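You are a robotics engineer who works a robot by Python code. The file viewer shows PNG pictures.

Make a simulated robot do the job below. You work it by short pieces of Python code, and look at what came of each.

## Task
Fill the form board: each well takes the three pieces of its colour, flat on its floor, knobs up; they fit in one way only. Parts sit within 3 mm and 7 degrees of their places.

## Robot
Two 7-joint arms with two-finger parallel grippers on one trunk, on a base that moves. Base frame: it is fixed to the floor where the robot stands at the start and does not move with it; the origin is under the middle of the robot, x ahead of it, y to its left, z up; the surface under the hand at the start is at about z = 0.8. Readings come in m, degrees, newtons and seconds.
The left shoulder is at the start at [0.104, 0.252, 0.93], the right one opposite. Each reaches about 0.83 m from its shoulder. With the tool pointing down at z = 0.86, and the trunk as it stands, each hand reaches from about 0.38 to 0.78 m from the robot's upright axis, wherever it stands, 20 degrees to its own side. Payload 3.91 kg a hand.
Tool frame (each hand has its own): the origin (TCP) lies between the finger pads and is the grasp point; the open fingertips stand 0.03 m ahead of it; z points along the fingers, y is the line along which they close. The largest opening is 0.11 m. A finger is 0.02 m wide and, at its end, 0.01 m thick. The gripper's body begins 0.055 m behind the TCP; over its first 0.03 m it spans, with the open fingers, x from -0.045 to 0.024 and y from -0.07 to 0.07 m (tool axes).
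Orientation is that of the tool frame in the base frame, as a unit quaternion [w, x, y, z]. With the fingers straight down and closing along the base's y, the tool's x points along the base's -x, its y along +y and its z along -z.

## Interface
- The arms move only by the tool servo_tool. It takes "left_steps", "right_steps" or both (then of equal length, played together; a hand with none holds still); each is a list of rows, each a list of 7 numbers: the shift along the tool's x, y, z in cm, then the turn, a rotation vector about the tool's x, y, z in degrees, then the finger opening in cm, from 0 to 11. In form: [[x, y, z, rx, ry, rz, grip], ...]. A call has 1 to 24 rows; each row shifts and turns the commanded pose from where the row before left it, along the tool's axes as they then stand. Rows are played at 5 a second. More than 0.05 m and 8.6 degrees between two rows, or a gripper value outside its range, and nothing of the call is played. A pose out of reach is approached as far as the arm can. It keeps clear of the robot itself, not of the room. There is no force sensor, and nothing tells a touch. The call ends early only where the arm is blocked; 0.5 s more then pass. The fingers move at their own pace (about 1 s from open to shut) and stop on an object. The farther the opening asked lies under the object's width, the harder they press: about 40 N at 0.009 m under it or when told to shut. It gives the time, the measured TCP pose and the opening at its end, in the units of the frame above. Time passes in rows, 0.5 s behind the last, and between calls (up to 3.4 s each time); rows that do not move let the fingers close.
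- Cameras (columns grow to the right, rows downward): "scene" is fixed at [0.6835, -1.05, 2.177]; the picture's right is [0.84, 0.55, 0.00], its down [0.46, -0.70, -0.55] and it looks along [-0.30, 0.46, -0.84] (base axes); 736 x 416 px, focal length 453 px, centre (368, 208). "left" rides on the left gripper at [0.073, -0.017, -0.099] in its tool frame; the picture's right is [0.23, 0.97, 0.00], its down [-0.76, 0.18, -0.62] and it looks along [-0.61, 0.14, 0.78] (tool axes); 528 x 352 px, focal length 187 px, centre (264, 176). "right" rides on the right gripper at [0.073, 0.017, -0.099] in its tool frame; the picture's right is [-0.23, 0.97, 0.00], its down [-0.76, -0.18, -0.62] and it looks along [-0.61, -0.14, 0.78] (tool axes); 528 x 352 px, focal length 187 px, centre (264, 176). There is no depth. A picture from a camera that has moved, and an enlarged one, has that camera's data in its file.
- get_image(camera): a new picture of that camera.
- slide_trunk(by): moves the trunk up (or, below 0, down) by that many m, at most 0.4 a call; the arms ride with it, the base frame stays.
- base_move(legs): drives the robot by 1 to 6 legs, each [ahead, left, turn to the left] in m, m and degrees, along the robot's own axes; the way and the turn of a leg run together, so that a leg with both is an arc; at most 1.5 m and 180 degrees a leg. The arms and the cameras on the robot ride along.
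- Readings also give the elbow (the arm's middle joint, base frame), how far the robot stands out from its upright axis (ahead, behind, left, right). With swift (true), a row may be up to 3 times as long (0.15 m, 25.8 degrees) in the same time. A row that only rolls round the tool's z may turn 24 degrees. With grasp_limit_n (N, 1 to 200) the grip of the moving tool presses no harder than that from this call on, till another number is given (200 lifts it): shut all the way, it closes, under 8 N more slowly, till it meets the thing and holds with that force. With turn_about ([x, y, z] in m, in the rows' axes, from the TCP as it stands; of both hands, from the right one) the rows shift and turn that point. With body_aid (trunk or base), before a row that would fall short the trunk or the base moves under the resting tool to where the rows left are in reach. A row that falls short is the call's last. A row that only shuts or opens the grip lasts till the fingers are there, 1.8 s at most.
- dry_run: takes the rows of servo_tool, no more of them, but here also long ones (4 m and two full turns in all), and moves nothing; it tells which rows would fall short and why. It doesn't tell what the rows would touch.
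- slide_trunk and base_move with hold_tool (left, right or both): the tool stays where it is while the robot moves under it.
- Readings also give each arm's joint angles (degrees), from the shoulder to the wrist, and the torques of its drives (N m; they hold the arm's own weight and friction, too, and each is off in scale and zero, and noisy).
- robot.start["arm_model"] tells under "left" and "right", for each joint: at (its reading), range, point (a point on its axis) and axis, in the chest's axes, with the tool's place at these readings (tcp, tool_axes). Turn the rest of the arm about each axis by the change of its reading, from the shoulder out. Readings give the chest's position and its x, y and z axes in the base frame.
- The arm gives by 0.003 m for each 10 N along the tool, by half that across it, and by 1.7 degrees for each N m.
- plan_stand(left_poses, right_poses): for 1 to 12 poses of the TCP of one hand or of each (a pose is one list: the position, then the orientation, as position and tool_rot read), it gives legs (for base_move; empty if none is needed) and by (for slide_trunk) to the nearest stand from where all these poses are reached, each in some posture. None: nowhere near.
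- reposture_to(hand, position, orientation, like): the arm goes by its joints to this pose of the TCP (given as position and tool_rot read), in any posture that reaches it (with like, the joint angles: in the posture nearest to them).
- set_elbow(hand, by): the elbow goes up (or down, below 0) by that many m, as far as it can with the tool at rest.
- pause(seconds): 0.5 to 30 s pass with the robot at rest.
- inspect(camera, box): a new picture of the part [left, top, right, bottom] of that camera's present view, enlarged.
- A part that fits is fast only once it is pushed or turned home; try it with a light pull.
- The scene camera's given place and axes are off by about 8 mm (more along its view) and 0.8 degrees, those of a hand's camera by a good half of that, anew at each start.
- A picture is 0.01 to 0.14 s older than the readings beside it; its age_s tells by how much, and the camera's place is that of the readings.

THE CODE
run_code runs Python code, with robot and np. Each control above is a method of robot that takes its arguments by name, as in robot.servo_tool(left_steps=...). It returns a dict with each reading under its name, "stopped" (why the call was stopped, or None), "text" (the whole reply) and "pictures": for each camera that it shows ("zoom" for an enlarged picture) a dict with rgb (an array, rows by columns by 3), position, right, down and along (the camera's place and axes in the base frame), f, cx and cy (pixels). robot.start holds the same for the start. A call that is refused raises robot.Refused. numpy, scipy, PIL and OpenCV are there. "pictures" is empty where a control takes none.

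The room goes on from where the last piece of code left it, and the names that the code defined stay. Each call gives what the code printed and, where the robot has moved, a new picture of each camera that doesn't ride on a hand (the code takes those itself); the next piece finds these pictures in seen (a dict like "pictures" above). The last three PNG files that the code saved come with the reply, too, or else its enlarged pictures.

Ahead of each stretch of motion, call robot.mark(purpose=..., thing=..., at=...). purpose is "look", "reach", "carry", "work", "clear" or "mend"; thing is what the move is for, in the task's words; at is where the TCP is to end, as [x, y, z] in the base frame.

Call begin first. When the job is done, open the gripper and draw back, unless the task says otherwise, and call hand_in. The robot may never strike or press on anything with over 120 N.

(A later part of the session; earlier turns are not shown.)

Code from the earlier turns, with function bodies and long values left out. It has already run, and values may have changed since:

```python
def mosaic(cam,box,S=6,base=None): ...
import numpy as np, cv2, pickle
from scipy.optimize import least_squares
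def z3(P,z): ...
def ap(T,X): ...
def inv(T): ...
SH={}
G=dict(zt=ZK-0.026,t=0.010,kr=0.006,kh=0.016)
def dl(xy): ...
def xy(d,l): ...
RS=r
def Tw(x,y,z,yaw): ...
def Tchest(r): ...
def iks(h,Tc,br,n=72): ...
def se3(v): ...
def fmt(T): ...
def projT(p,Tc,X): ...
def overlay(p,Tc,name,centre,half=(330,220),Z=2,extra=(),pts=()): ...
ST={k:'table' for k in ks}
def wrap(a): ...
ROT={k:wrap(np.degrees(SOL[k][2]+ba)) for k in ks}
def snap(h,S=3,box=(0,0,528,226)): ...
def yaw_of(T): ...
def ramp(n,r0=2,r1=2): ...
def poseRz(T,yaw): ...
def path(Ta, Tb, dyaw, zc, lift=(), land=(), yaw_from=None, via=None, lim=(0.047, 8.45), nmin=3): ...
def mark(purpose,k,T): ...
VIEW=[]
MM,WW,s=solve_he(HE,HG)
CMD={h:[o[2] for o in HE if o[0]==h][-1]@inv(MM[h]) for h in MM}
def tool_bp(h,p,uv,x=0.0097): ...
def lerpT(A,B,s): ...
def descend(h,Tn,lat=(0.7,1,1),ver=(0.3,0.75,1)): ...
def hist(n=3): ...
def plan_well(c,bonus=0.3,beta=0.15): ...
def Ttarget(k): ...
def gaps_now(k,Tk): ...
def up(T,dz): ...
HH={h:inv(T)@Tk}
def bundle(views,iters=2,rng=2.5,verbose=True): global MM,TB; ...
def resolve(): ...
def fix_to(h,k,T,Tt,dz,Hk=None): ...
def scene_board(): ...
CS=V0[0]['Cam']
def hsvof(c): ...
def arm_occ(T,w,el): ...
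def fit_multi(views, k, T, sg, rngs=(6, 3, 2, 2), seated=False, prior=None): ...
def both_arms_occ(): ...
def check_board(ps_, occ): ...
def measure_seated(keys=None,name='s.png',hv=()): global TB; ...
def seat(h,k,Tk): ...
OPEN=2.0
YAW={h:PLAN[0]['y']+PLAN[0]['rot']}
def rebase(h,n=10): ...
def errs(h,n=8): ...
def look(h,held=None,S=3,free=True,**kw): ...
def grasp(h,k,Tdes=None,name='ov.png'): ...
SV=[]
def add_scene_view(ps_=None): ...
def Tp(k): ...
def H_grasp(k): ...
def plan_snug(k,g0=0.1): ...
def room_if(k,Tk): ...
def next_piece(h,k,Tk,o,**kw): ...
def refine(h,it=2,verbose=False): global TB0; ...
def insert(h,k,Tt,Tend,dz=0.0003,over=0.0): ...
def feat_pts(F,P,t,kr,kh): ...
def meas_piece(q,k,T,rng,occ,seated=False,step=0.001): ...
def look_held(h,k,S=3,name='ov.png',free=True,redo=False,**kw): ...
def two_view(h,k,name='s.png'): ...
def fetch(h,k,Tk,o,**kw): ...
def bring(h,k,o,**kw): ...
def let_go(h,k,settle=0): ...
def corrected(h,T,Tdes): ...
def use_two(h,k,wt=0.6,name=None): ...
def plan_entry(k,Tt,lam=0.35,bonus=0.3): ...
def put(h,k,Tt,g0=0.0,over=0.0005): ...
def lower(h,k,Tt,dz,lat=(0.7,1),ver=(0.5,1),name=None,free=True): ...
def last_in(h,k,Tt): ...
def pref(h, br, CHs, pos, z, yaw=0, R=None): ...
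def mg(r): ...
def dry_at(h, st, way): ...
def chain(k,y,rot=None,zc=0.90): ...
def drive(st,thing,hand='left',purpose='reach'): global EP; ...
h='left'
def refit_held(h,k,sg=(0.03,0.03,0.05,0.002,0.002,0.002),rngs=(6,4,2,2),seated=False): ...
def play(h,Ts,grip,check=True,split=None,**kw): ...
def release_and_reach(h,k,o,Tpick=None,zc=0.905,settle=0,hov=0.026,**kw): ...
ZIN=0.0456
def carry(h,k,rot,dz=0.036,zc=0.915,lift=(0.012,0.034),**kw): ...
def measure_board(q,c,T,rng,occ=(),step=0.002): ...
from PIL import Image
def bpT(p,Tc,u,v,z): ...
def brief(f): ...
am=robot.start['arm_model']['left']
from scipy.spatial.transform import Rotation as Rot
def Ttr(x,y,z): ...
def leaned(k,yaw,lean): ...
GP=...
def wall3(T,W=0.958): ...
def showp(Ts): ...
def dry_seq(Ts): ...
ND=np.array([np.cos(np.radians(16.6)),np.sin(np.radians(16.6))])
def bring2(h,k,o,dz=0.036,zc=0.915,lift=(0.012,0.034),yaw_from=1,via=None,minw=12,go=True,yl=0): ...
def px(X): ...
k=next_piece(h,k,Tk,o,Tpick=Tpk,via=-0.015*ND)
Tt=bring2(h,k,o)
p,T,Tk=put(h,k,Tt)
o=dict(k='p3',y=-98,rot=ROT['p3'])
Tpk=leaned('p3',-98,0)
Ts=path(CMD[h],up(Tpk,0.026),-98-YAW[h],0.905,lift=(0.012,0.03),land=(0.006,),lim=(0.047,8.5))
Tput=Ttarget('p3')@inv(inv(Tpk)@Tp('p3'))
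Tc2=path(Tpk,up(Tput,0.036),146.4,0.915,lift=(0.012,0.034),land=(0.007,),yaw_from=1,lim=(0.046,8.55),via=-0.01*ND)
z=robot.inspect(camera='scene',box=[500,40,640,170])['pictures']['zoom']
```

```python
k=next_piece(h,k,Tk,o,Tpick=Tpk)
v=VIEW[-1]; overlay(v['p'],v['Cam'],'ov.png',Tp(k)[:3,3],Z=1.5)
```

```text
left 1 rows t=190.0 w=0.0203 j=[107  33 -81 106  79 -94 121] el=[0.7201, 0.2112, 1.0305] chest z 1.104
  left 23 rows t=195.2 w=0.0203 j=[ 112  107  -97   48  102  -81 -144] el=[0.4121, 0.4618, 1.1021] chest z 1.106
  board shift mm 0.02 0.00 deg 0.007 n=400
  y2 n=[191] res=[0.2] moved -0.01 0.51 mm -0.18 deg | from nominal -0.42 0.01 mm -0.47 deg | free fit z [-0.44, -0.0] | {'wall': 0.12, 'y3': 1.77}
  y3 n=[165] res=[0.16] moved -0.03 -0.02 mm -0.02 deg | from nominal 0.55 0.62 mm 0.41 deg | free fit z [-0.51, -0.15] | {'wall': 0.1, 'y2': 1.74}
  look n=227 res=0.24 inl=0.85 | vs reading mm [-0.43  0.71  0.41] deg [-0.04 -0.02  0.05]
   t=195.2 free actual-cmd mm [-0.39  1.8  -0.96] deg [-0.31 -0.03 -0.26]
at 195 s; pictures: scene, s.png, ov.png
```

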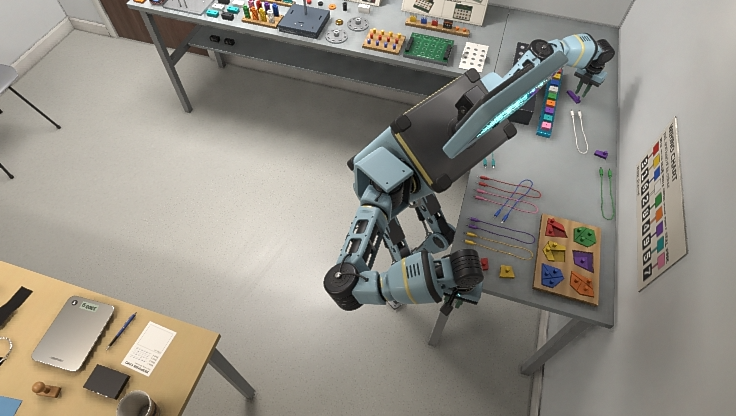

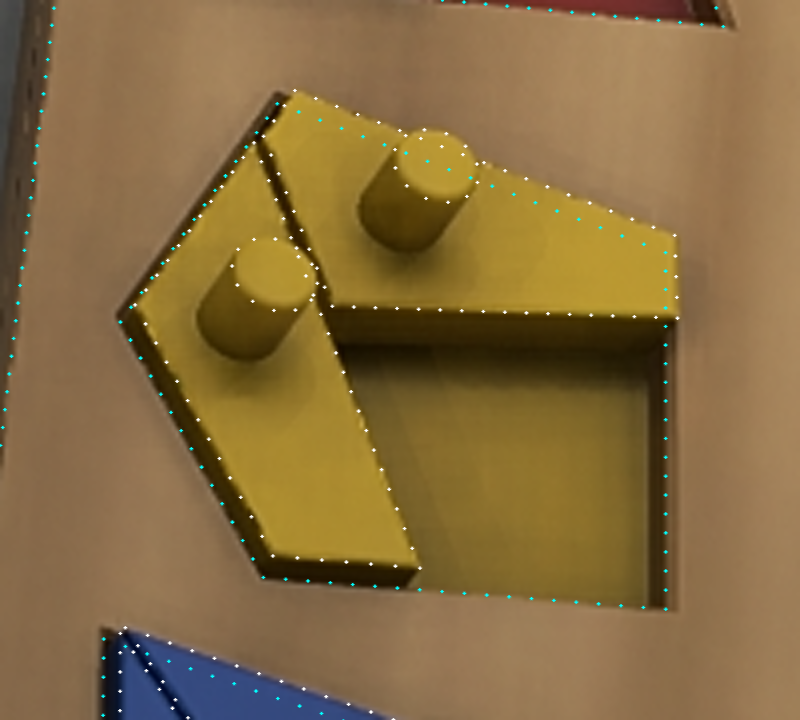

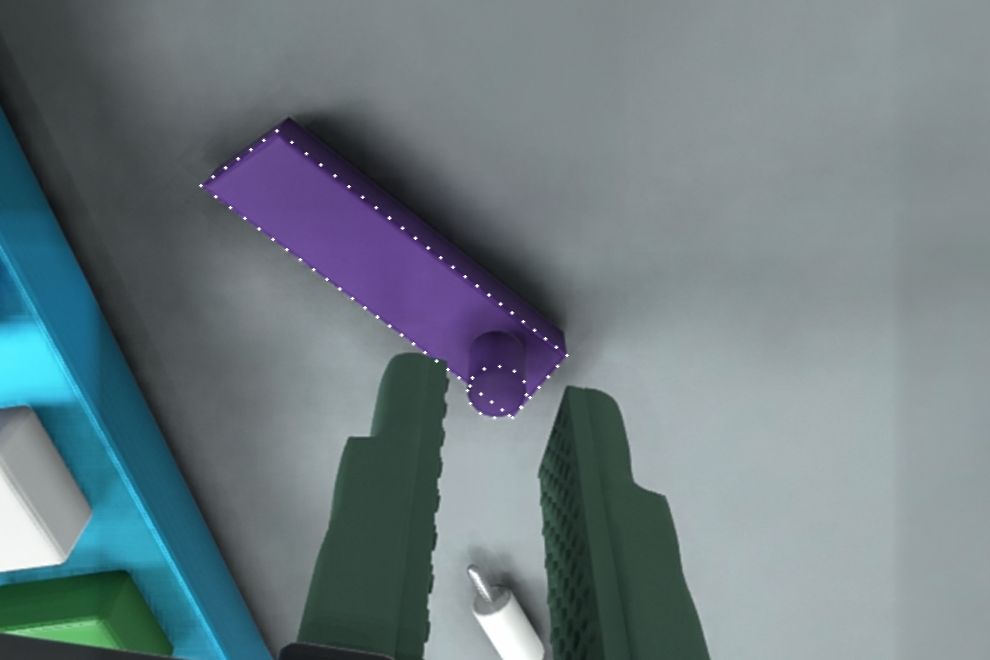

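```python
grasp(h,k,name='gr.png'); refine(h,1); print(fmt(HH[h]))
Tt=bring2(h,k,o,go=False,yaw_from=2,via=-0.01*ND)
```

```text
piece vs model mm [-0.03  0.18  0.23] deg [-0.    0.    0.09] res 0.21 234
  left 4 rows t=196.7 w=0.0101 j=[ 113  107 -104   48  105  -76 -144] el=[0.4196, 0.4639, 1.0936] chest z 1.106
  look n=0 res=9.00 inl=0.00 | vs reading mm [0. 0. 0.] deg [ 0.  0. -0.]
  at grasp mm [1.21 0.11 0.16] deg [-0.1  -0.02 -0.11] [-0.77, 2.47, 6.38] [-1.05, 3.78, 6.72]
  gripped: moved mm [0.02 1.37 0.32] deg [ 0.33  0.06 -0.17] res 0.33 165 in hand [ 0.172  -0.3631 45.1184]
play {'r': 0.8, 'y': 0.74, 'g': 0.75, 'b': 0.7, 'o': 0.79, 'p': 0.75}
  G {'zt': 798.37, 't': 10.7, 'kr': 5.89, 'kh': 15.54, 'hb': 18.72, 'hf': 11.14, 'ch': 0.73, 'cz': 0.95, 'hs': 11.97}
  in hand [ 0.3571 -0.4261 44.8035]
mm [ 0.36 -0.43 44.8 ] deg [-135.39 -118.24    0.1 ]
  plan p3 wall {'p2': 0.76, 'p3': 0.69} between {'p2p1': 1.06, 'p3p1': 1.26, 'p3p2': 1.07}
  rows 24 wall [ 18 107  29]
   [0.782 0.496] 0.8562 -97.9 [102 107 111]
   [0.782 0.496] 0.8782 -97.9 [102 107 111]
   [0.783 0.486] 0.8987 -95.0 [101 110 110]
   [0.785 0.455] 0.9109 -87.6 [ 99 120 108]
   [0.787 0.414] 0.915 -80.2 [ 98 129 106]
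   [0.79  0.373] 0.915 -72.8 [ 97 139 103]
   [0.793 0.331] 0.915 -65.4 [ 89 149 100]
   [0.796 0.29 ] 0.915 -58.0 [ 82 159  97]
   [0.8   0.249] 0.915 -50.5 [ 76 169  93]
   [0.803 0.208] 0.915 -43.1 [ 71 179  90]
   [0.807 0.167] 0.915 -35.7 [ 68 188  86]
   [0.812 0.125] 0.915 -28.3 [ 65 196  82]
   [0.816 0.084] 0.915 -20.9 [ 64 203  77]
   [0.821 0.043] 0.915 -13.5 [ 64 209  73]
   [0.825 0.002] 0.915 -6.1 [ 64 213  68]
   [ 0.83  -0.039] 0.915 1.3 [ 66 216  63]
   [ 0.836 -0.081] 0.915 8.7 [ 68 217  58]
   [ 0.841 -0.122] 0.915 16.1 [ 71 217  52]
   [ 0.847 -0.163] 0.915 23.5 [ 58 204  47]
   [ 0.853 -0.204] 0.9135 31.0 [ 44 189  41]
   [ 0.859 -0.245] 0.9079 38.4 [ 31 172  34]
   [ 0.863 -0.274] 0.9012 45.8 [ 21 155  30]
   [ 0.865 -0.283] 0.8981 48.6 [ 18 149  29]
   [ 0.865 -0.283] 0.8911 48.6 [ 18 149  29]
at 197 s; pictures: scene, gr.png
```

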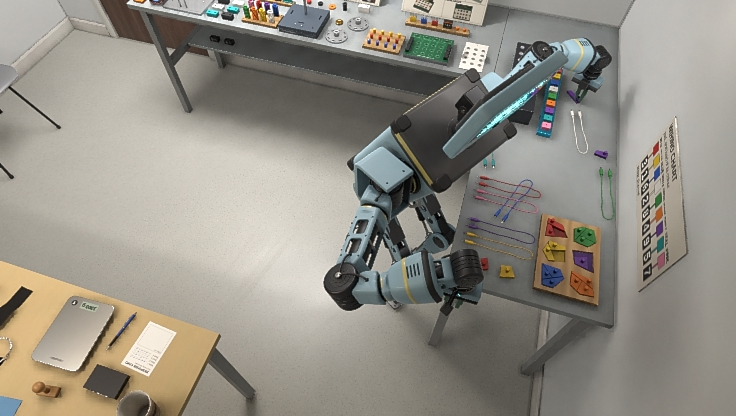

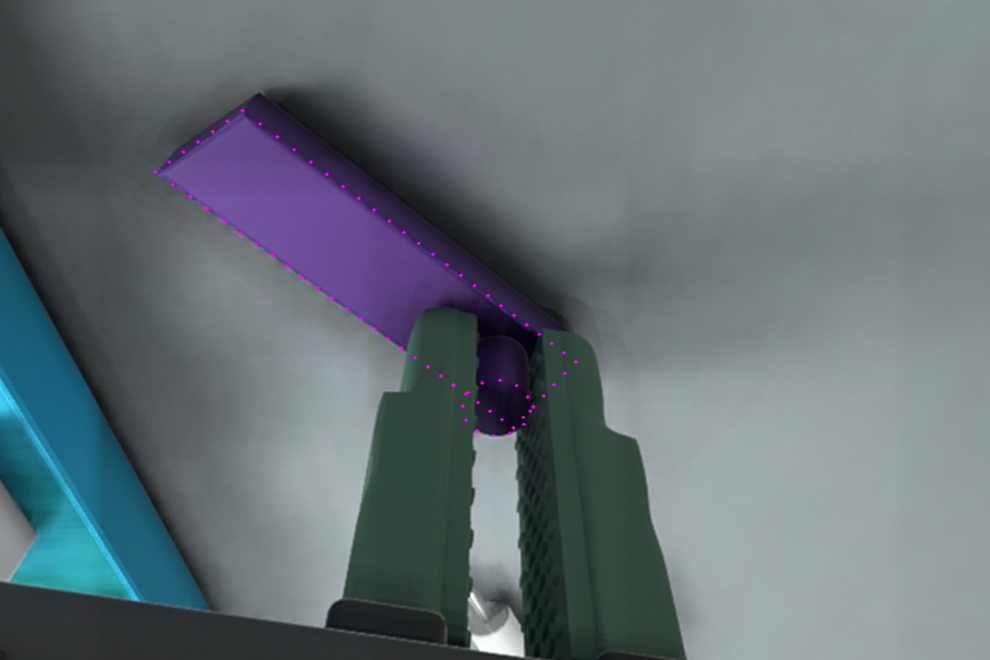

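```python
Tt=bring2(h,k,o,yaw_from=2,via=-0.01*ND)
```

```text
plan p3 wall {'p2': 0.76, 'p3': 0.69} between {'p2p1': 1.06, 'p3p1': 1.26, 'p3p2': 1.07}
  rows 24 wall [ 18 107  29]
  left 24 rows t=201.9 w=0.0001 j=[110  35 -77  81  81 -96 108] el=[0.7231, 0.2225, 1.0528] chest z 1.104
  look n=265 res=0.12 inl=0.87 | vs reading mm [-0.12  0.56  0.15] deg [ 0.    0.05 -0.07]
  in hand change mm [-0.01 -0.01  0.  ] deg [-0.   -0.03 -1.46] n 80 res 0.08 inl 0.82 gaps {'wall': -0.02, 'p1': 0.18, 'z': [36.64, 36.7]} tq [18.08, 1.48, 8.85, 1.59]
  off target mm [ 0.38 -0.15 36.66] yaw -1.35 tilt [ 0.08 -0.03]
   t=201.9 free actual-cmd mm [ 0.4  -0.1   0.66] deg [-0.07  0.05  0.11]
at 202 s; pictures: scene, ov.png
```

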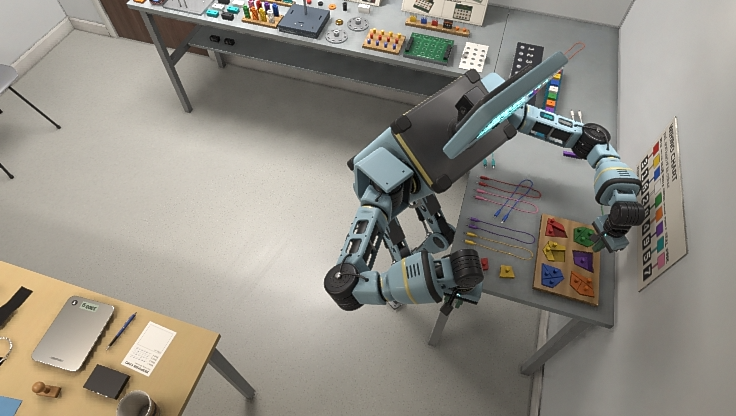

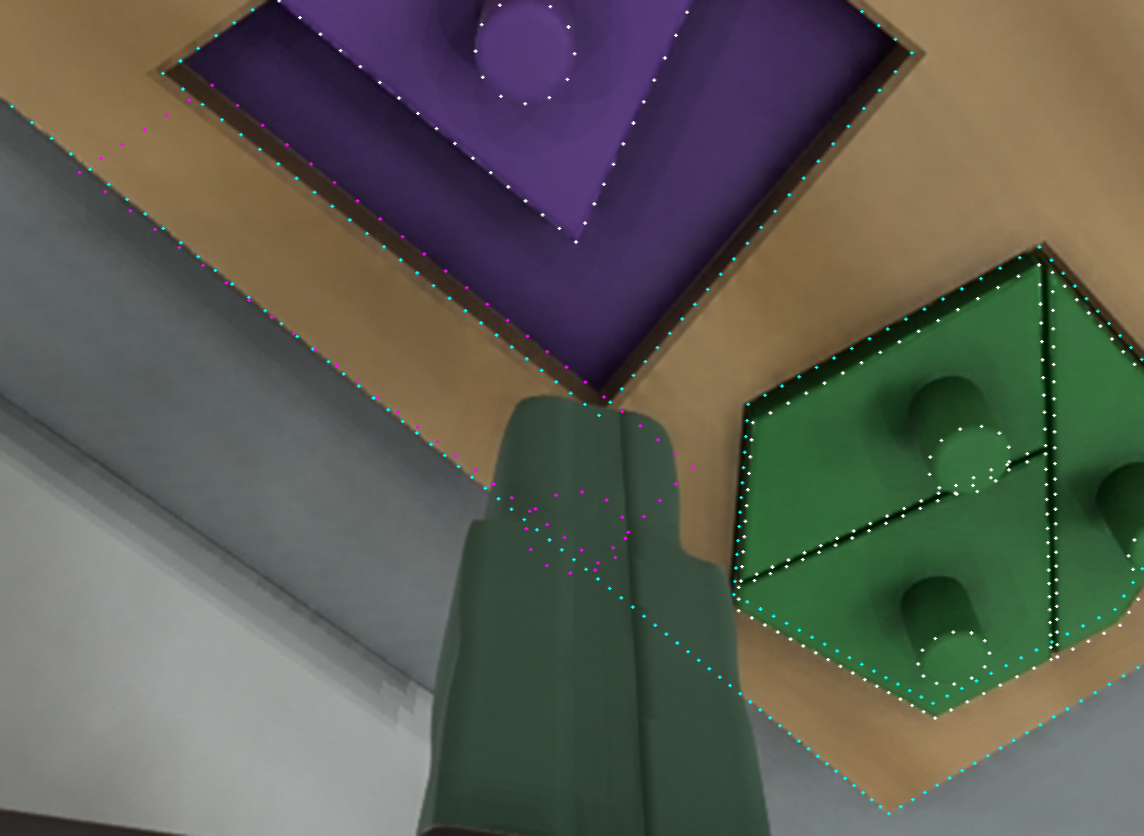

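```python
ST['p3']='lost'; VIEW[-1]['held']=None
z=robot.inspect(camera='scene',box=[520,70,680,200])['pictures']['zoom']
Image.fromarray(z['rgb']).save('w1.png')
ps_=mosaic('scene',[530,100,630,190],S=6)
Image.fromarray(ps_['rgb']).save('w2.png')
pf=robot.get_image(camera='left')['pictures']['left']
Image.fromarray(cv2.resize(pf['rgb'],None,fx=2,fy=2,interpolation=cv2.INTER_CUBIC)).save('w3.png')
print(RS['text'])
```

```text
time_s: 201.9
left_position: [0.9087, -0.0244, 0.8917]
left_tool_rot: [0.001, -0.413, 0.911, 0.002]
left_width: 0.0001
left_joint angles: [110.4, 35.0, -76.8, 81.4, 80.8, -96.4, 107.6]
left_joint torques: [18.08, 1.48, 8.85, 1.59, -0.04, 0.03, 0.02]
left_elbow: [0.7231, 0.2225, 1.0528]
right_position: [0.6125, -0.526, 1.0412]
right_tool_rot: [0.0, 0.802, -0.598, 0.0]
right_width: 0.0196
right_joint angles: [121.0, 65.4, -65.9, 116.1, -78.1, 112.0, 112.8]
right_joint torques: [10.42, 0.12, 7.97, -0.77, 0.02, -0.01, 0.1]
right_elbow: [0.3774, -0.6816, 1.1104]
left joints allow a turn about the tool's z of: [280.0, -60.0]
trunk travel left (down, up): [-0.358, 0.156]
robot x, y, heading: [0.2767, -0.0969, -13.7]
stands out: [0.656, 0.304, 0.494, 0.618]
chest position: [0.329, -0.1128, 1.104]
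chest axes: [[0.8401, -0.2063, -0.5017], [0.2385, 0.9711, 0.0], [0.4872, -0.1196, 0.865]]
at 202 s; pictures: w1.png, w2.png, w3.png
```

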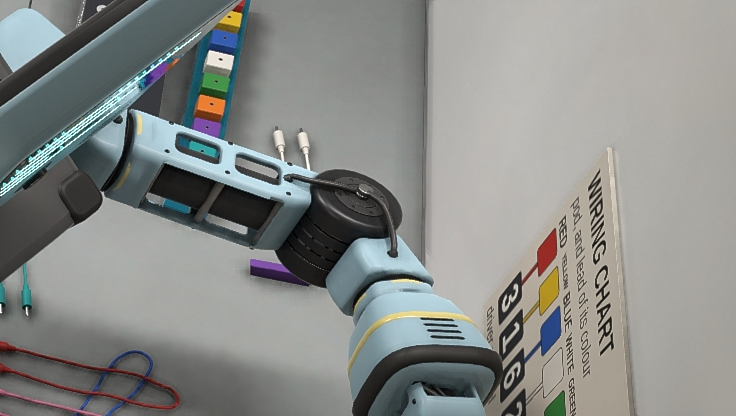

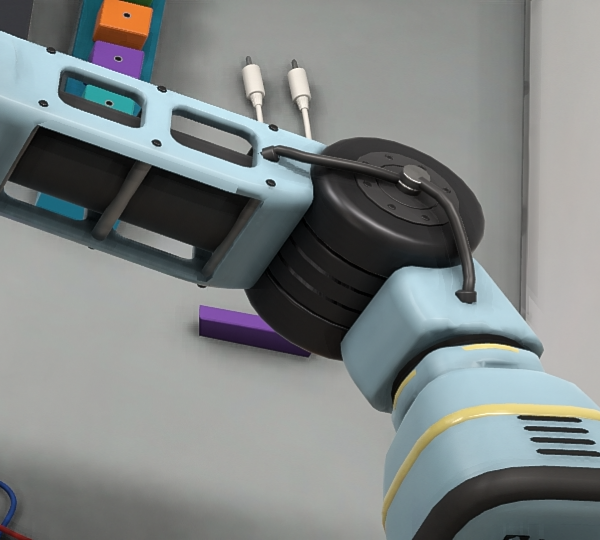

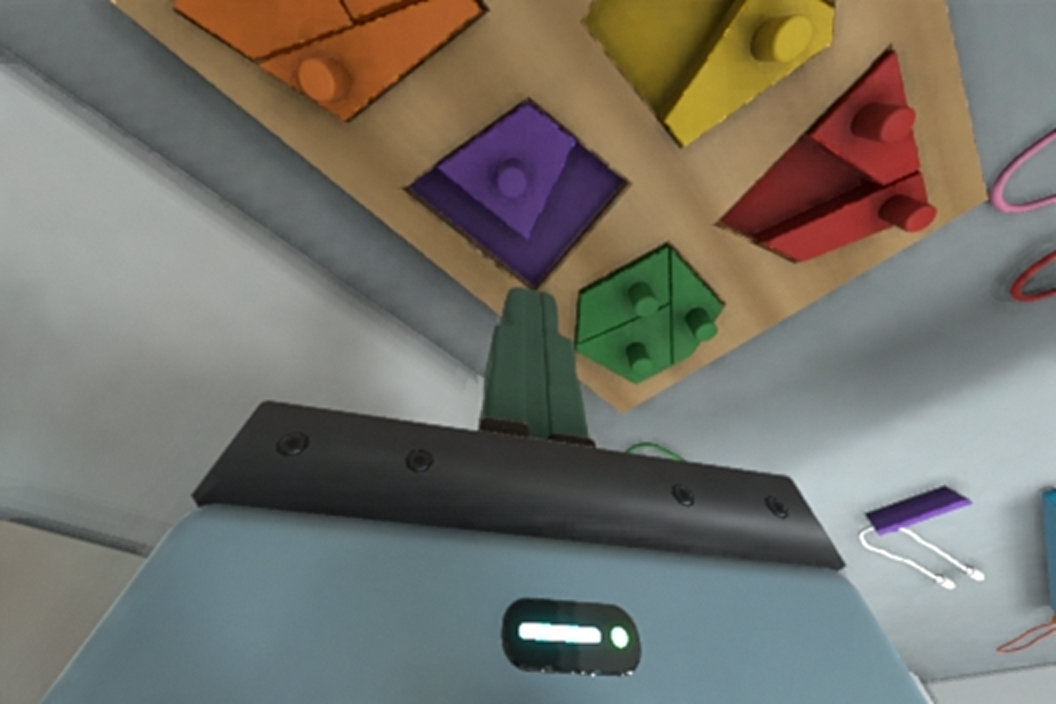

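```python
zl=robot.inspect(camera='left',box=[418,232,506,302])['pictures']['zoom']
Image.fromarray(cv2.resize(zl['rgb'],None,fx=2,fy=2,interpolation=cv2.INTER_CUBIC)).save('w1.png')
zs=mosaic('scene',[555,140,595,170],S=6)
Image.fromarray(cv2.resize(zs['rgb'],None,fx=4,fy=4,interpolation=cv2.INTER_CUBIC)).save('w2.png')
pr=robot.get_image(camera='right')['pictures']['right']
Image.fromarray(cv2.resize(pr['rgb'],None,fx=2,fy=2,interpolation=cv2.INTER_CUBIC)).save('w3.png')
print(SH['p3']*1000, zl['rgb'].shape, zs['rgb'].shape)
```

```text
[[-43.1363  41.4791]
 [-58.0337  30.5398]
 [  4.9495 -15.3886]
 [ 14.9808   1.1444]] (352, 528, 3) (180, 240, 3)
at 202 s; pictures: w1.png, w2.png, w3.png
```

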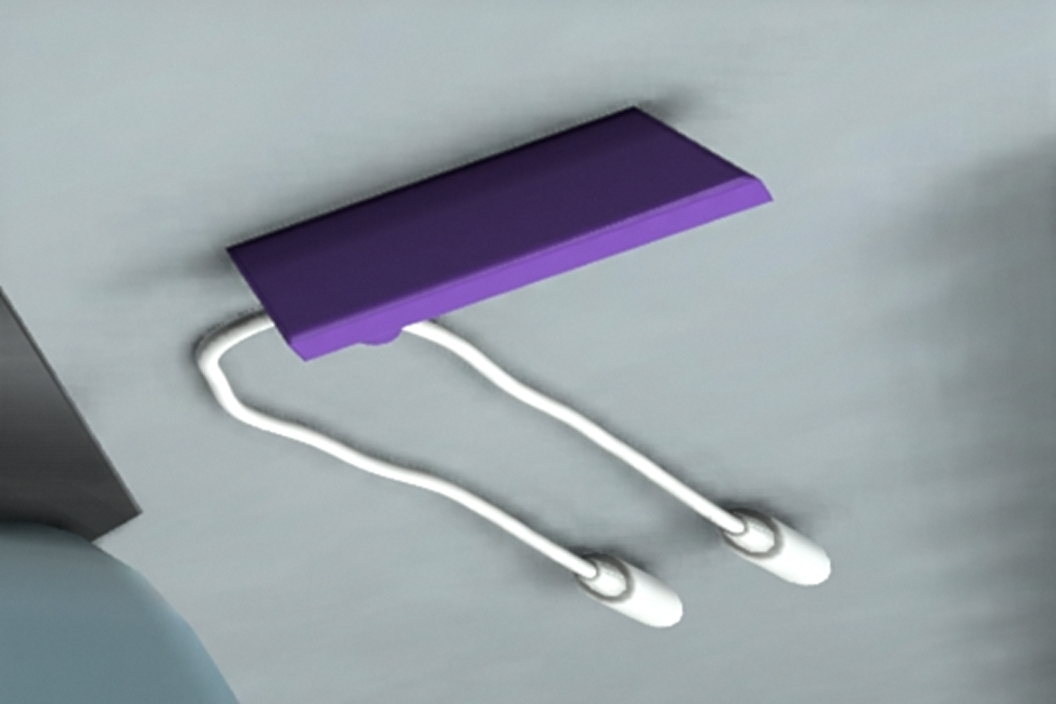

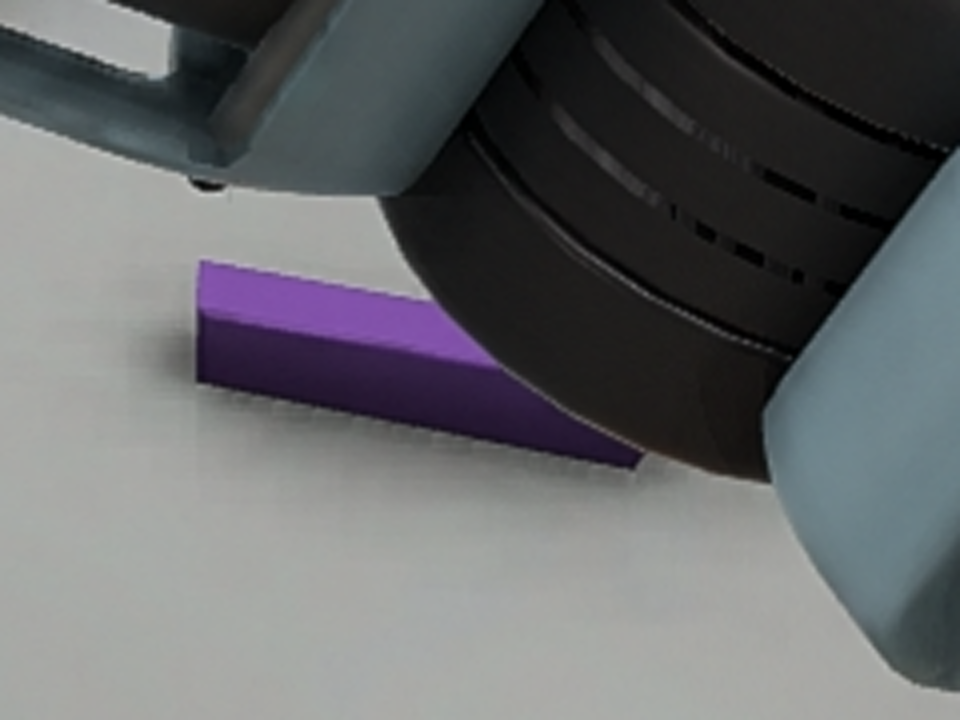

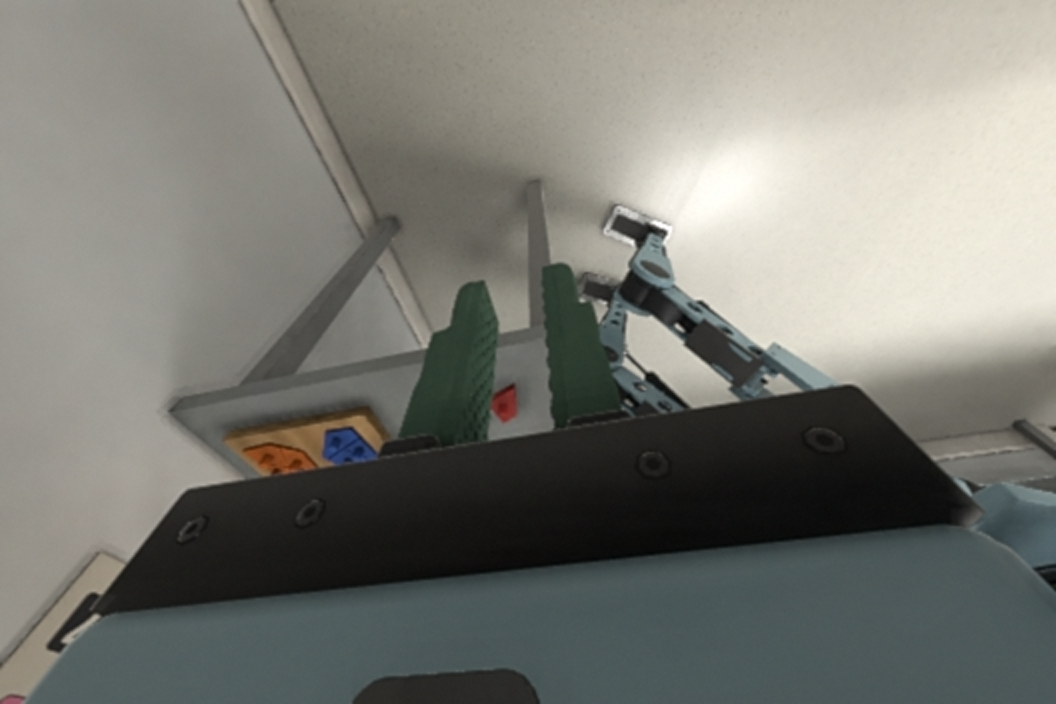

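```python
for v in VIEW:
    if v.get('held') and v.get('ontable'):
        print(v['h'],v['held'][0],round(v['t'],1),'w',v['w'],np.round(v['held'][1][:3,3]*1000,1))
Tcl=VIEW[-1]['Cam']
print(SV[-1].keys() if isinstance(SV[-1],dict) else type(SV[-1]), type(CS))
brief(two_view); brief(scene_board)
```

```text
right g2 7.9 w 0.0107 [ 1.6  0.  43.6]
right b2 18.4 w 0.011 [ 0. -0. 45.]
right b1 32.0 w 0.0109 [ 0.9  0.  45.8]
right p1 43.6 w 0.0106 [ 0.2 -0.2 48.5]
right r2 54.6 w 0.0109 [ 0.6 -0.1 46. ]
right o1 66.5 w 0.0108 [ 0.7 -0.1 46.2]
right r3 77.3 w 0.0109 [-0.4 -0.1 46.3]
right g1 86.7 w 0.0107 [ 0.8 -0.  46.5]
right b3 96.8 w 0.0108 [-0.8 -0.3 46.8]
left y3 116.0 w 0.0108 [ 1.2 -0.5 46.6]
left g3 131.5 w 0.0104 [ 0.3 -0.4 46.2]
left o3 149.1 w 0.0103 [-0.2 -0.3 44.2]
left o2 166.2 w 0.0104 [ 3.  -0.4 47.1]
left y2 182.2 w 0.0105 [-0.1 -0.3 46.1]
left p3 196.7 w 0.0101 [ 0.4 -0.4 44.8]
dict_keys(['h', 'p', 'Cam', 'ST', 'SP', 'held', 'occ']) <class 'numpy.ndarray'>
two_view (h, k, name='s.png') 
2: 
3: VIEW -1 [] ->v, v 'T' [] ->T scene_board (0) ->ps_, T HH h [] @ ->Tk both_arms_occ (0) ->o 
4: ks get_iter for_iter ->j 
5: ST j [] 'seated' bool(==) pop_jump_if_true jump_backward o piece_occ j Tp j (1) 0.0003 (3) += ->o jump_backward 
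4: end_for 
6: fit_multi v 'p' [] T MM h [] @ grip_occ T, v 'w' [] (2) 1 0.7 build_tuple5 ps_ CS o 0.8 1.5 build_tuple5 build_list2 k, Tk build_list0 (0.003, 0.003, 0.02, 0.002, 0.002, 0.002) list_extend (3, 2, 2, 2) v 'free' [] unary_not ('rngs', 'seated') (6) unpack_sequence ->Tk2, fi 
7: print '  two views' fi 'n' [] fi 'res' [] fmt inv Tk (1) Tk2 @ (1) gaps_now k, Tk2 (2) (5) 
8: name pop_jump_if_false overlay ps_ CS name, Tk None 3 build_slice2 3 build_tuple2 [] (100, 90) 4.5 k, Tk (255, 0, 255) build_tuple3 build_list1 ('half', 'Z', 'extra') (7) 
9: Tk2, fi build_tuple2 return_value
scene_board () 
2: 
3: mosaic 'scene' build_list0 (520, 200, 615, 312) list_extend 6 ('S',) (3) ->p, p return_value
at 202 s; pictures: none, as the robot has not moved
```

```python
P=SH['p3']; th=0.0114
Xl=np.array([[*P[3],0],[*P[0],0],[*P[1],0],[*P[2],0],[*P[1],th],[*P[2],th]])
ul=(np.array([[227,248],[636,106],[756,178],[289,345],[773,200],[305,361]])+0.5)/2-0.5
Xs=np.array([[*P[0],0],[*P[3],0],[*P[1],0],[*P[1],th]])
us=(np.array([[197,382],[636,469],[198,312],[201,261]])+0.5)/4-0.5
e=(P[0]-P[3])/np.linalg.norm(P[0]-P[3]); n_=np.array([-e[1],e[0]])
NL=np.array([-ND[1],ND[0]])
Rp=np.array([[*e,0],[*n_,0],[0,0,1]])           # piece -> (e,n,z)
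Rw=np.array([[*(-ND),0],[0,0,1],[*NL,0]]).T
T0_=np.eye(4); T0_[:3,:3]=Rw@Rp; T0_[:3,3]=[*xy(0.81,0.19),G['zt']+0.0096]
def res(x):
    T_=T0_@se3(x)
    return np.r_[(projT(zl,Tcl,ap(T_,Xl))-ul).ravel()/3,(projT(zs,CS,ap(T_,Xs))-us).ravel()/1.0]
s=least_squares(res,np.zeros(6),x_scale=[1e-3]*6); TL=T0_@se3(s.x)
print(np.round(s.fun,1))
for X in ap(TL,np.r_[z3(P,0),z3(P,th),[[0,0,th],[0,0,th+0.0155]]]): print(np.round(dl(X[:2]),4),round((X[2]-G['zt'])*1000,1))
print(TL[:3,2], np.degrees(np.arctan2(TL[1,2],TL[0,2])))
# white lead
for u,v_ in [(270,322),(235,335),(205,355),(215,385),(240,415),(310,438),(410,325),(460,345),(515,392)]:
    print('lead',np.round(dl(bpT(zl,Tcl,u/2,v_/2,G['zt']+0.0015)[:2]),3))
print('p2',dl(Tp('p2')[:2,3]),[np.round(dl(x),3) for x in ap(Tp('p2'),z3(SH['p2'],0))[:,:2]])
```

```text
[-0.5  0.2 -0.5 -0.1  0.2  0.  -0.6 -0.1  0.2  0.4  0.3  0.6 -0.1  0.6 -0.4  0.  -0.1 -0.1 -0.2 -0.5]
[0.7497 0.1603] -0.3
[0.7437 0.1594] 17.1
[0.8216 0.1633] 19.0
[0.8204 0.1639] -0.3
[0.7492 0.1717] 0.1
[0.7432 0.1708] 17.5
[0.821  0.1746] 19.4
[0.8198 0.1752] 0.1
[0.8082 0.1743] 9.6
[0.8074 0.1898] 10.1
[-0.3332  0.9422  0.0348] 109.47606426803239
lead [0.823 0.2  ]
lead [0.83  0.201]
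lead [0.837 0.207]
lead [0.84  0.224]
lead [0.84  0.244]
lead [0.832 0.269]
lead [0.802 0.224]
lead [0.796 0.242]
lead [0.793 0.277]
p2 [0.9017 0.2089] [array([0.871, 0.223]), array([0.866, 0.204]), array([0.912, 0.193]), array([0.917, 0.222])]
at 202 s; pictures: none, as the robot has not moved
```

```python
TIP=0.0323
def on_edge(T_):
    # project a fitted pose onto 'standing on the P3-P0 side'
    a=T_[:3,2].copy(); a[2]=0; a/=np.linalg.norm(a)
    Rw=np.array([np.cross([0,0,1.],a),[0,0,1.],a]).T
    T=np.eye(4); T[:3,:3]=Rw@Rp; T[:3,3]=T_[:3,3]; T[2,3]=G['zt']-np.dot(P[3],n_)
    return T
def pinch_pose(TL,lam=10,cs=0.0118,cz=0.0055):
    a=TL[:3,2]; c=ap(TL,np.array([[0,0,th+cs]]))[0]; yaw=wrap(np.degrees(np.arctan2(a[1],a[0]))-180)
    L=np.eye(4); L[:3,:3]=Rot.from_rotvec([0,-np.radians(lam),0]).as_matrix()
    return Tw(c[0],c[1],G['zt']+cz,yaw)@L@Ttr(0,0,-TIP),yaw
def roll(TL,ang,lift=0.0):
    a=TL[:3,2]; pv=ap(TL,np.array([[*P[3],0]]))[0]; ax=np.cross(a,[0,0,1.])
    R=np.eye(4); R[:3,:3]=Rot.from_rotvec(ax*np.radians(ang)).as_matrix()
    return Ttr(*(pv+[0,0,lift]))@R@Ttr(*(-pv))
TL=on_edge(TL); print(np.round(ap(TL,z3(P,0))[:,2]-G['zt'],4),np.linalg.det(TL[:3,:3]))
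Tpi,ypi=pinch_pose(TL); print(ypi,dl(Tpi[:2,3]),Tpi[2,3],wall3(Tpi))
Tflat=roll(TL,90)@TL; print('flat',np.round(Tflat[:3,2],3),dl(Tflat[:2,3]),Tflat[2,3])
Hov=up(Tpi,0.03)
Ts=path(CMD[h],Hov,ypi-YAW[h],0.905,lift=(),land=(0.006,),lim=(0.047,8.5),via=-0.01*ND)
showp(Ts)
RO=[roll(TL,a_,0.0012)@Tpi for a_ in (5,13.3,21.6,29.9,38.2,45.5,50)]
for t in RO: print(np.round(dl(t[:2,3]),3),round(t[2,3],4),'lowest body',round(ap(t,GP)[:,2].min()-G['zt'],3),wall3(t))
Tg=Tw(*Tflat[:2,3],G['zt']+ZIN,ypi)
print(dry_seq(Ts[1::2]+[Hov,Tpi]+RO+[lerpT(RO[-1],Tg,0.5),Tg]))
for t in [Tpi,RO[3],RO[-1]]:
    brief(pref) if t is Tpi else None
```

```text
[0.     0.0175 0.0193 0.    ] 0.9999999999999999
-70.52393573196761 [0.8073 0.1917] 0.8356753115483455 [ 79 126  87]
flat [-0.  0.  1.] [0.8092 0.1535] 0.7983660211260513
   [ 0.863 -0.274] 0.8988 45.5 [ 22 156  31]
   [ 0.858 -0.249] 0.9035 37.5 [ 34 175  38]
   [ 0.852 -0.215] 0.905 29.4 [ 49 194  47]
   [ 0.846 -0.181] 0.905 21.3 [ 64 210  55]
   [ 0.84  -0.146] 0.905 13.2 [ 72 220  63]
   [ 0.835 -0.112] 0.905 5.2 [ 69 219  70]
   [ 0.83  -0.078] 0.905 -2.9 [ 66 217  77]
   [ 0.826 -0.044] 0.905 -11.0 [ 64 212  82]
   [ 0.822 -0.01 ] 0.905 -19.0 [ 63 205  87]
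   [0.818 0.024] 0.905 -27.1 [ 63 196  90]
   [0.815 0.058] 0.905 -35.2 [ 64 186  93]
   [0.813 0.092] 0.905 -43.2 [ 66 174  94]
   [0.81  0.127] 0.902 -51.3 [ 69 161  93]
   [0.809 0.161] 0.891 -59.4 [ 73 147  92]
   [0.808 0.184] 0.8777 -67.4 [ 77 132  89]
   [0.807 0.192] 0.8717 -70.5 [ 79 126  87]
   [0.807 0.192] 0.8657 -70.5 [ 79 126  87]
[0.807 0.188] 0.8392 lowest body 0.093 [ 79 126  86]
[0.808 0.182] 0.8425 lowest body 0.096 [ 78 125  85]
[0.808 0.176] 0.8449 lowest body 0.091 [ 76 124  83]
[0.808 0.169] 0.8463 lowest body 0.084 [ 75 122  81]
[0.809 0.163] 0.8467 lowest body 0.076 [ 74 121  80]
[0.809 0.157] 0.8463 lowest body 0.067 [ 73 119  78]
[0.809 0.153] 0.8456 lowest body 0.06 [ 73 118  78]
every row is in reach
pref (h, br, CHs, pos, z, yaw=0, R=None) 
2: 
4: Tw pos 0 [] pos 1 [] z, yaw (4) ->T 
5: R pop_jump_if_none R, T None 3 build_slice2 None 3 build_slice2 build_tuple2 ->[] 
6: iks h inv CHs (1) T @ br 180 ('n',) (4) ->o 
7: o pop_jump_if_not_none return_const 
8: o unpack_sequence ->q, El ->cl, h 'left' bool(==) pop_jump_if_false 1 jump_forward -1 ->s ap CHs, El (2) ->Ew ap CHs np .array 0.02 0.252 s * 0 build_list3 (1) (2) ->S, T None 3 build_slice2 3 build_tuple2 [] 0.19 T None 3 build_slice2 2 build_tuple2 [] * - ->W, W S - None 2 binary_slice ->w 
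9: Ew None None build_slice2 None 2 build_slice2 build_tuple2 [] S None 2 binary_slice - np .array w 1 [] unary_negative w 0 [] build_list2 (1) @ s * ->side np .argmin np .abs Ew None None build_slice2 2 build_tuple2 [] 0.5 W 2 [] S 2 [] + * - (1) 10 side 0 < * + (1) ->i q i [] Ew i [] cl i [] build_tuple3 return_value
at 202 s; pictures: scene
```

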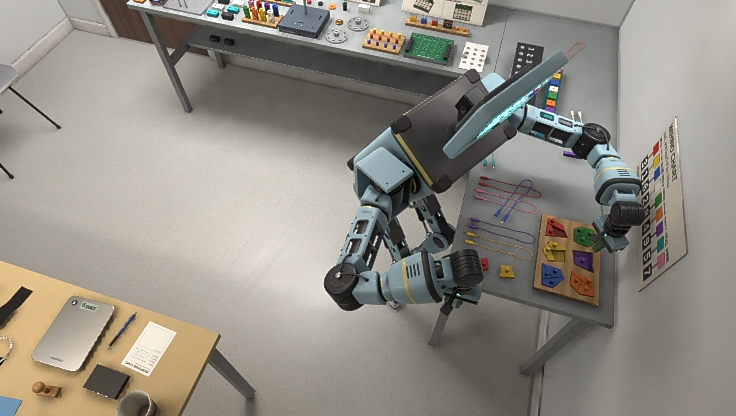

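```python
brief(Tchest); brief(iks)
print(type(WW),len(WW))
```

```text
Tchest (r) 
10: 
11: np .eye 4 (1) ->T np .array r 'chest axes' [] (1) .T ->R np .linalg .svd R (1) unpack_sequence ->U, _ ->V, U V @ T None 3 build_slice2 None 3 build_slice2 build_tuple2 ->[] r 'chest position' [] T None 3 build_slice2 3 build_tuple2 ->[] T return_value
iks (h, Tc, br, n=72) 
8: 
9: h 'left' bool(==) pop_jump_if_false 1 jump_forward -1 ->s np .array 0.02 0.252 s * 0 build_list3 (1) ->S, Tc None 3 build_slice2 3 build_tuple2 [] 0.19 Tc None 3 build_slice2 2 build_tuple2 [] * - ->W, W S - ->w np .linalg .norm w (1) ->d 
10: d d4 0 [] bool(>) pop_jump_if_true d d4 -1 [] bool(<) pop_jump_if_false return_const 
11: np .interp d unary_negative d4 unary_negative q4s (3) ->q4 E0 Ry q4 unary_negative (1) F0 @ + ->w0 np .cross w0, w (2) ->ax Rot .from_rotvec ax np .linalg .norm ax (1) / np .arctan2 np .linalg .norm ax (1) w0, w @ (2) * (1) ->Ra 
12: Rot .from_rotvec np .outer np .arange n (1) 2 * np .pi * n / w, d / (2) (1) Ra * ->Rs 
13: Rs .as_euler 'YXZ' True ('degrees',) (2) ->e np .zeros n 7 build_tuple2 (1) ->q, e None None build_slice2 0 build_tuple2 [] unary_negative 128 + 360 % 128 - q None None build_slice2 0 build_tuple2 ->[] s, e None None build_slice2 1 build_tuple2 [] * q None None build_slice2 1 build_tuple2 ->[] s, e None None build_slice2 2 build_tuple2 [] * q None None build_slice2 2 build_tuple2 ->[] np .degrees q4 (1) q None None build_slice2 3 build_tuple2 ->[] 
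14: Rs Rot .from_euler 'y' q4 unary_negative (2) * .inv (0) Rot .from_matrix Tc None 3 build_slice2 None 3 build_slice2 build_tuple2 [] RD .T @ (1) * .as_euler 'ZYZ' True ('degrees',) (2) ->e 
15: br 0 bool(>) pop_jump_if_false np .c_ e None None build_slice2 0 build_tuple2 [] 180 + e None None build_slice2 1 build_tuple2 [] unary_negative e None None build_slice2 2 build_tuple2 [] 180 + build_tuple3 [] ->e 
16: e 180 + 360 % 180 - ->e, s e None None build_slice2 0 build_tuple2 [] * q None None build_slice2 4 build_tuple2 ->[] e None None build_slice2 1 build_tuple2 [] unary_negative q None None build_slice2 5 build_tuple2 ->[] s, e None None build_slice2 2 build_tuple2 [] * q None None build_slice2 6 build_tuple2 ->[] 
17: S, Rs .apply E0 (1) + ->El np .minimum .reduce bodyd S El S - 0.7 * + (1) 0.045 - bodyd El (1) 0.065 - build_list2 (0.35, 0.7) get_iter t build_list0 get_iter for_iter ->t bodyd El W El - t * + (1) 0.065 - list_append jump_backward end_for ->t + np .full n bodyd W (1) 0.06 - (2) np .full n bodyd W 0.09 Tc None 3 build_slice2 2 build_tuple2 [] * + (1) 0.095 - (2) build_list2 + (1) ->cl 
18: q El cl build_tuple3 return_value 
None: 
17: ->t reraise
<class 'dict'> 1
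at 202 s; pictures: none, as the robot has not moved
```

```python
CHs=Tchest(RS)
LIM=np.array(am['range'])
for nm,t in [('now',CMD[h]),('pinch',Tpi),('mid',RO[3]),('end',RO[-1])]:
    q,El,cl=iks(h,inv(CHs)@t,-1,n=36)
    Ew=ap(CHs,El); ok=np.all((q>LIM[:,0])&(q<LIM[:,1]),1)
    print(nm)
    for i in np.where(ok)[0]: print('   ',np.round(q[i]).astype(int),np.round(dl(Ew[i,:2]),2),round(Ew[i,2],3),round(cl[i],3))
```

```text
now
    [  96   29  -52   81   64 -110  103] [ 0.74 -0.02] 0.988 0.163
    [ 102   32  -63   81   72 -104  105] [ 0.75 -0.  ] 1.016 0.167
    [109  34 -75  81  79 -98 107] [0.76 0.  ] 1.047 0.167
    [117  35 -87  81  87 -91 108] [0.76 0.01] 1.079 0.165
    [124  35 -99  81  94 -84 108] [0.76 0.  ] 1.111 0.16
    [ 132   34 -111   81  102  -78  107] [ 0.76 -0.  ] 1.142 0.152
    [ 138   31 -122   81  110  -71  105] [ 0.75 -0.01] 1.172 0.136
    [ 144   27 -133   81  118  -65  102] [ 0.74 -0.03] 1.199 0.12
    [ 148   22 -143   81  128  -59   98] [ 0.73 -0.04] 1.223 0.102
pinch
    [  12   50   47  103   65 -114  -71] [0.53 0.26] 0.899 0.215
    [   3   55   48  103   72 -106  -67] [0.52 0.28] 0.931 0.227
    [ -8  60  50 103  78 -99 -65] [0.51 0.3 ] 0.966 0.237
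    [-21  65  55 103  84 -91 -64] [0.51 0.32] 1.004 0.245
    [-37  69  63 103  90 -82 -63] [0.51 0.32] 1.044 0.251
    [-58  71  76 103  96 -74 -64] [0.52 0.33] 1.084 0.254
    [ 167   33  128  103 -136  -39 -152] [0.7  0.08] 1.274 0.131
    [ 160   29  125  103 -125  -45 -160] [0.71 0.05] 1.259 0.122
    [ 153   25  122  103 -115  -52 -166] [0.73 0.02] 1.238 0.118
    [ 146   21  118  103 -107  -60 -169] [ 0.74 -0.01] 1.211 0.12
    [ 138   18  114  103 -101  -68 -171] [ 0.75 -0.03] 1.18 0.126
    [ 109   10   94  103  -77 -100 -171] [ 0.74 -0.08] 1.027 0.138
    [ 101   10   89  103  -70 -108 -168] [ 0.73 -0.07] 0.988 0.142
mid
    [   7   68   28  113   57 -113  -49] [0.57 0.29] 0.981 0.247
    [  -6   75   34  113   64 -106  -45] [0.57 0.3 ] 1.023 0.255
    [-34  81  55 113  70 -98 -41] [0.58 0.3 ] 1.066 0.26
    [167  23 141 113 156 -19 -76] [0.69 0.02] 1.296 0.093
    [ 155   11  133  113 -144  -21 -128] [ 0.71 -0.06] 1.264 0.075
    [ 149    6  128  113 -125  -27 -144] [ 0.71 -0.09] 1.238 0.077
    [ 143    1  122  113 -113  -34 -152] [ 0.71 -0.12] 1.206 0.073
    [ 136   -3  116  113 -105  -43 -156] [ 0.71 -0.15] 1.17 0.07
    [ 128   -6  109  113  -98  -51 -159] [ 0.71 -0.17] 1.131 0.075
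    [ 120   -8  102  113  -92  -60 -160] [ 0.7  -0.18] 1.089 0.084
    [ 112   -9   95  113  -87  -68 -159] [ 0.7  -0.18] 1.046 0.093
    [ 104   -9   88  113  -82  -77 -159] [ 0.69 -0.18] 1.004 0.101
    [  96   -9   81  113  -78  -85 -157] [ 0.68 -0.17] 0.963 0.108
    [  88   -7   74  113  -72  -94 -155] [ 0.67 -0.15] 0.925 0.112
    [  81   -4   67  113  -67 -102 -152] [ 0.66 -0.13] 0.891 0.115
    [  73   -1   61  113  -61 -109 -148] [ 0.64 -0.1 ] 0.862 0.117
end
    [  59   85  -43  113   60 -113  -32] [0.63 0.27] 1.058 0.258
    [ 149   84 -140  113   66 -106  -27] [0.64 0.26] 1.1 0.256
    [154   8 145 113 138 -24 -45] [ 0.7  -0.08] 1.256 0.071
    [149   2 140 113 162 -20 -65] [ 0.7  -0.12] 1.235 0.07
    [ 137   -9  127  113 -142  -23 -113] [ 0.69 -0.18] 1.176 0.05
    [ 131  -13  120  113 -125  -29 -127] [ 0.68 -0.2 ] 1.139 0.054
    [ 123  -17  112  113 -113  -37 -135] [ 0.67 -0.22] 1.1 0.063
    [ 115  -19  103  113 -105  -45 -139] [ 0.66 -0.23] 1.058 0.073
    [ 107  -21   94  113  -98  -53 -142] [ 0.65 -0.23] 1.016 0.082
    [  98  -21   85  113  -93  -62 -142] [ 0.64 -0.22] 0.975 0.089
    [  90  -19   76  113  -88  -70 -143] [ 0.63 -0.21] 0.935 0.093
    [  82  -17   68  113  -83  -79 -142] [ 0.62 -0.19] 0.899 0.094
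    [  74  -13   60  113  -78  -87 -140] [ 0.61 -0.16] 0.867 0.095
    [  67   -9   53  113  -73  -96 -138] [ 0.6  -0.13] 0.84 0.095
    [  61   -4   46  113  -67 -104 -135] [ 0.59 -0.09] 0.819 0.097
    [  56    2   40  113  -61 -112 -131] [ 0.58 -0.05] 0.804 0.101
at 202 s; pictures: none, as the robot has not moved
```

```python
mark('mend','p3',Tpi); YAW[h]=ypi; play(h,Ts,OPEN)
p,T,info=look(h); errs(h,1)
v=VIEW[-1]
def draw3(p,Tc,TL_,name,half=(330,220),Z=2):
    im=cv2.resize(p['rgb'],None,fx=Z,fy=Z,interpolation=cv2.INTER_CUBIC)
    pts=[]
    for z_ in (0,th):
        for i in range(4):
            for s_ in np.linspace(0,1,max(2,int(np.linalg.norm(P[i]-P[(i+1)%4])/0.002))): pts.append([*(P[i]*(1-s_)+P[(i+1)%4]*s_),z_])
    for z_ in (th,th+0.0155): pts+= [[0.0059*np.cos(a),0.0059*np.sin(a),z_] for a in np.linspace(0,6.28,18)]
    for u in projT(p,Tc,ap(TL_,np.array(pts))): cv2.circle(im,(int((u[0]+.5)*Z),int((u[1]+.5)*Z)),1,(0,255,0),-1)
    c=(projT(p,Tc,ap(TL_,np.array([[*P.mean(0),th/2]])))[0]*Z).astype(int)
    x0,y0=max(0,c[0]-int(half[0]*Z)),max(0,c[1]-int(half[1]*Z))
    Image.fromarray(im[y0:c[1]+int(half[1]*Z),x0:c[0]+int(half[0]*Z)]).save(name); return x0,y0
print(draw3(p,v['Cam'],TL,'ov.png',half=(260,170)))
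zs2=mosaic('scene',[555,135,610,175],S=6); print(draw3(zs2,CS,TL,'s2.png',half=(120,90),Z=4))
```

```text
left 17 rows t=205.8 w=0.0198 j=[103 110 -86 105 102 -73 -64] el=[0.4034, 0.4596, 1.123] chest z 1.104
  look n=220 res=0.13 inl=0.90 | vs reading mm [ 0.09 -0.44 -0.05] deg [ 0.  0. -0.]
   t=205.8 free actual-cmd mm [-2.7   0.54  0.63] deg [-0.16  0.21  0.1 ]
(np.int64(910), np.int64(537))
(0, np.int64(122))
at 206 s; pictures: scene, ov.png, s2.png
```

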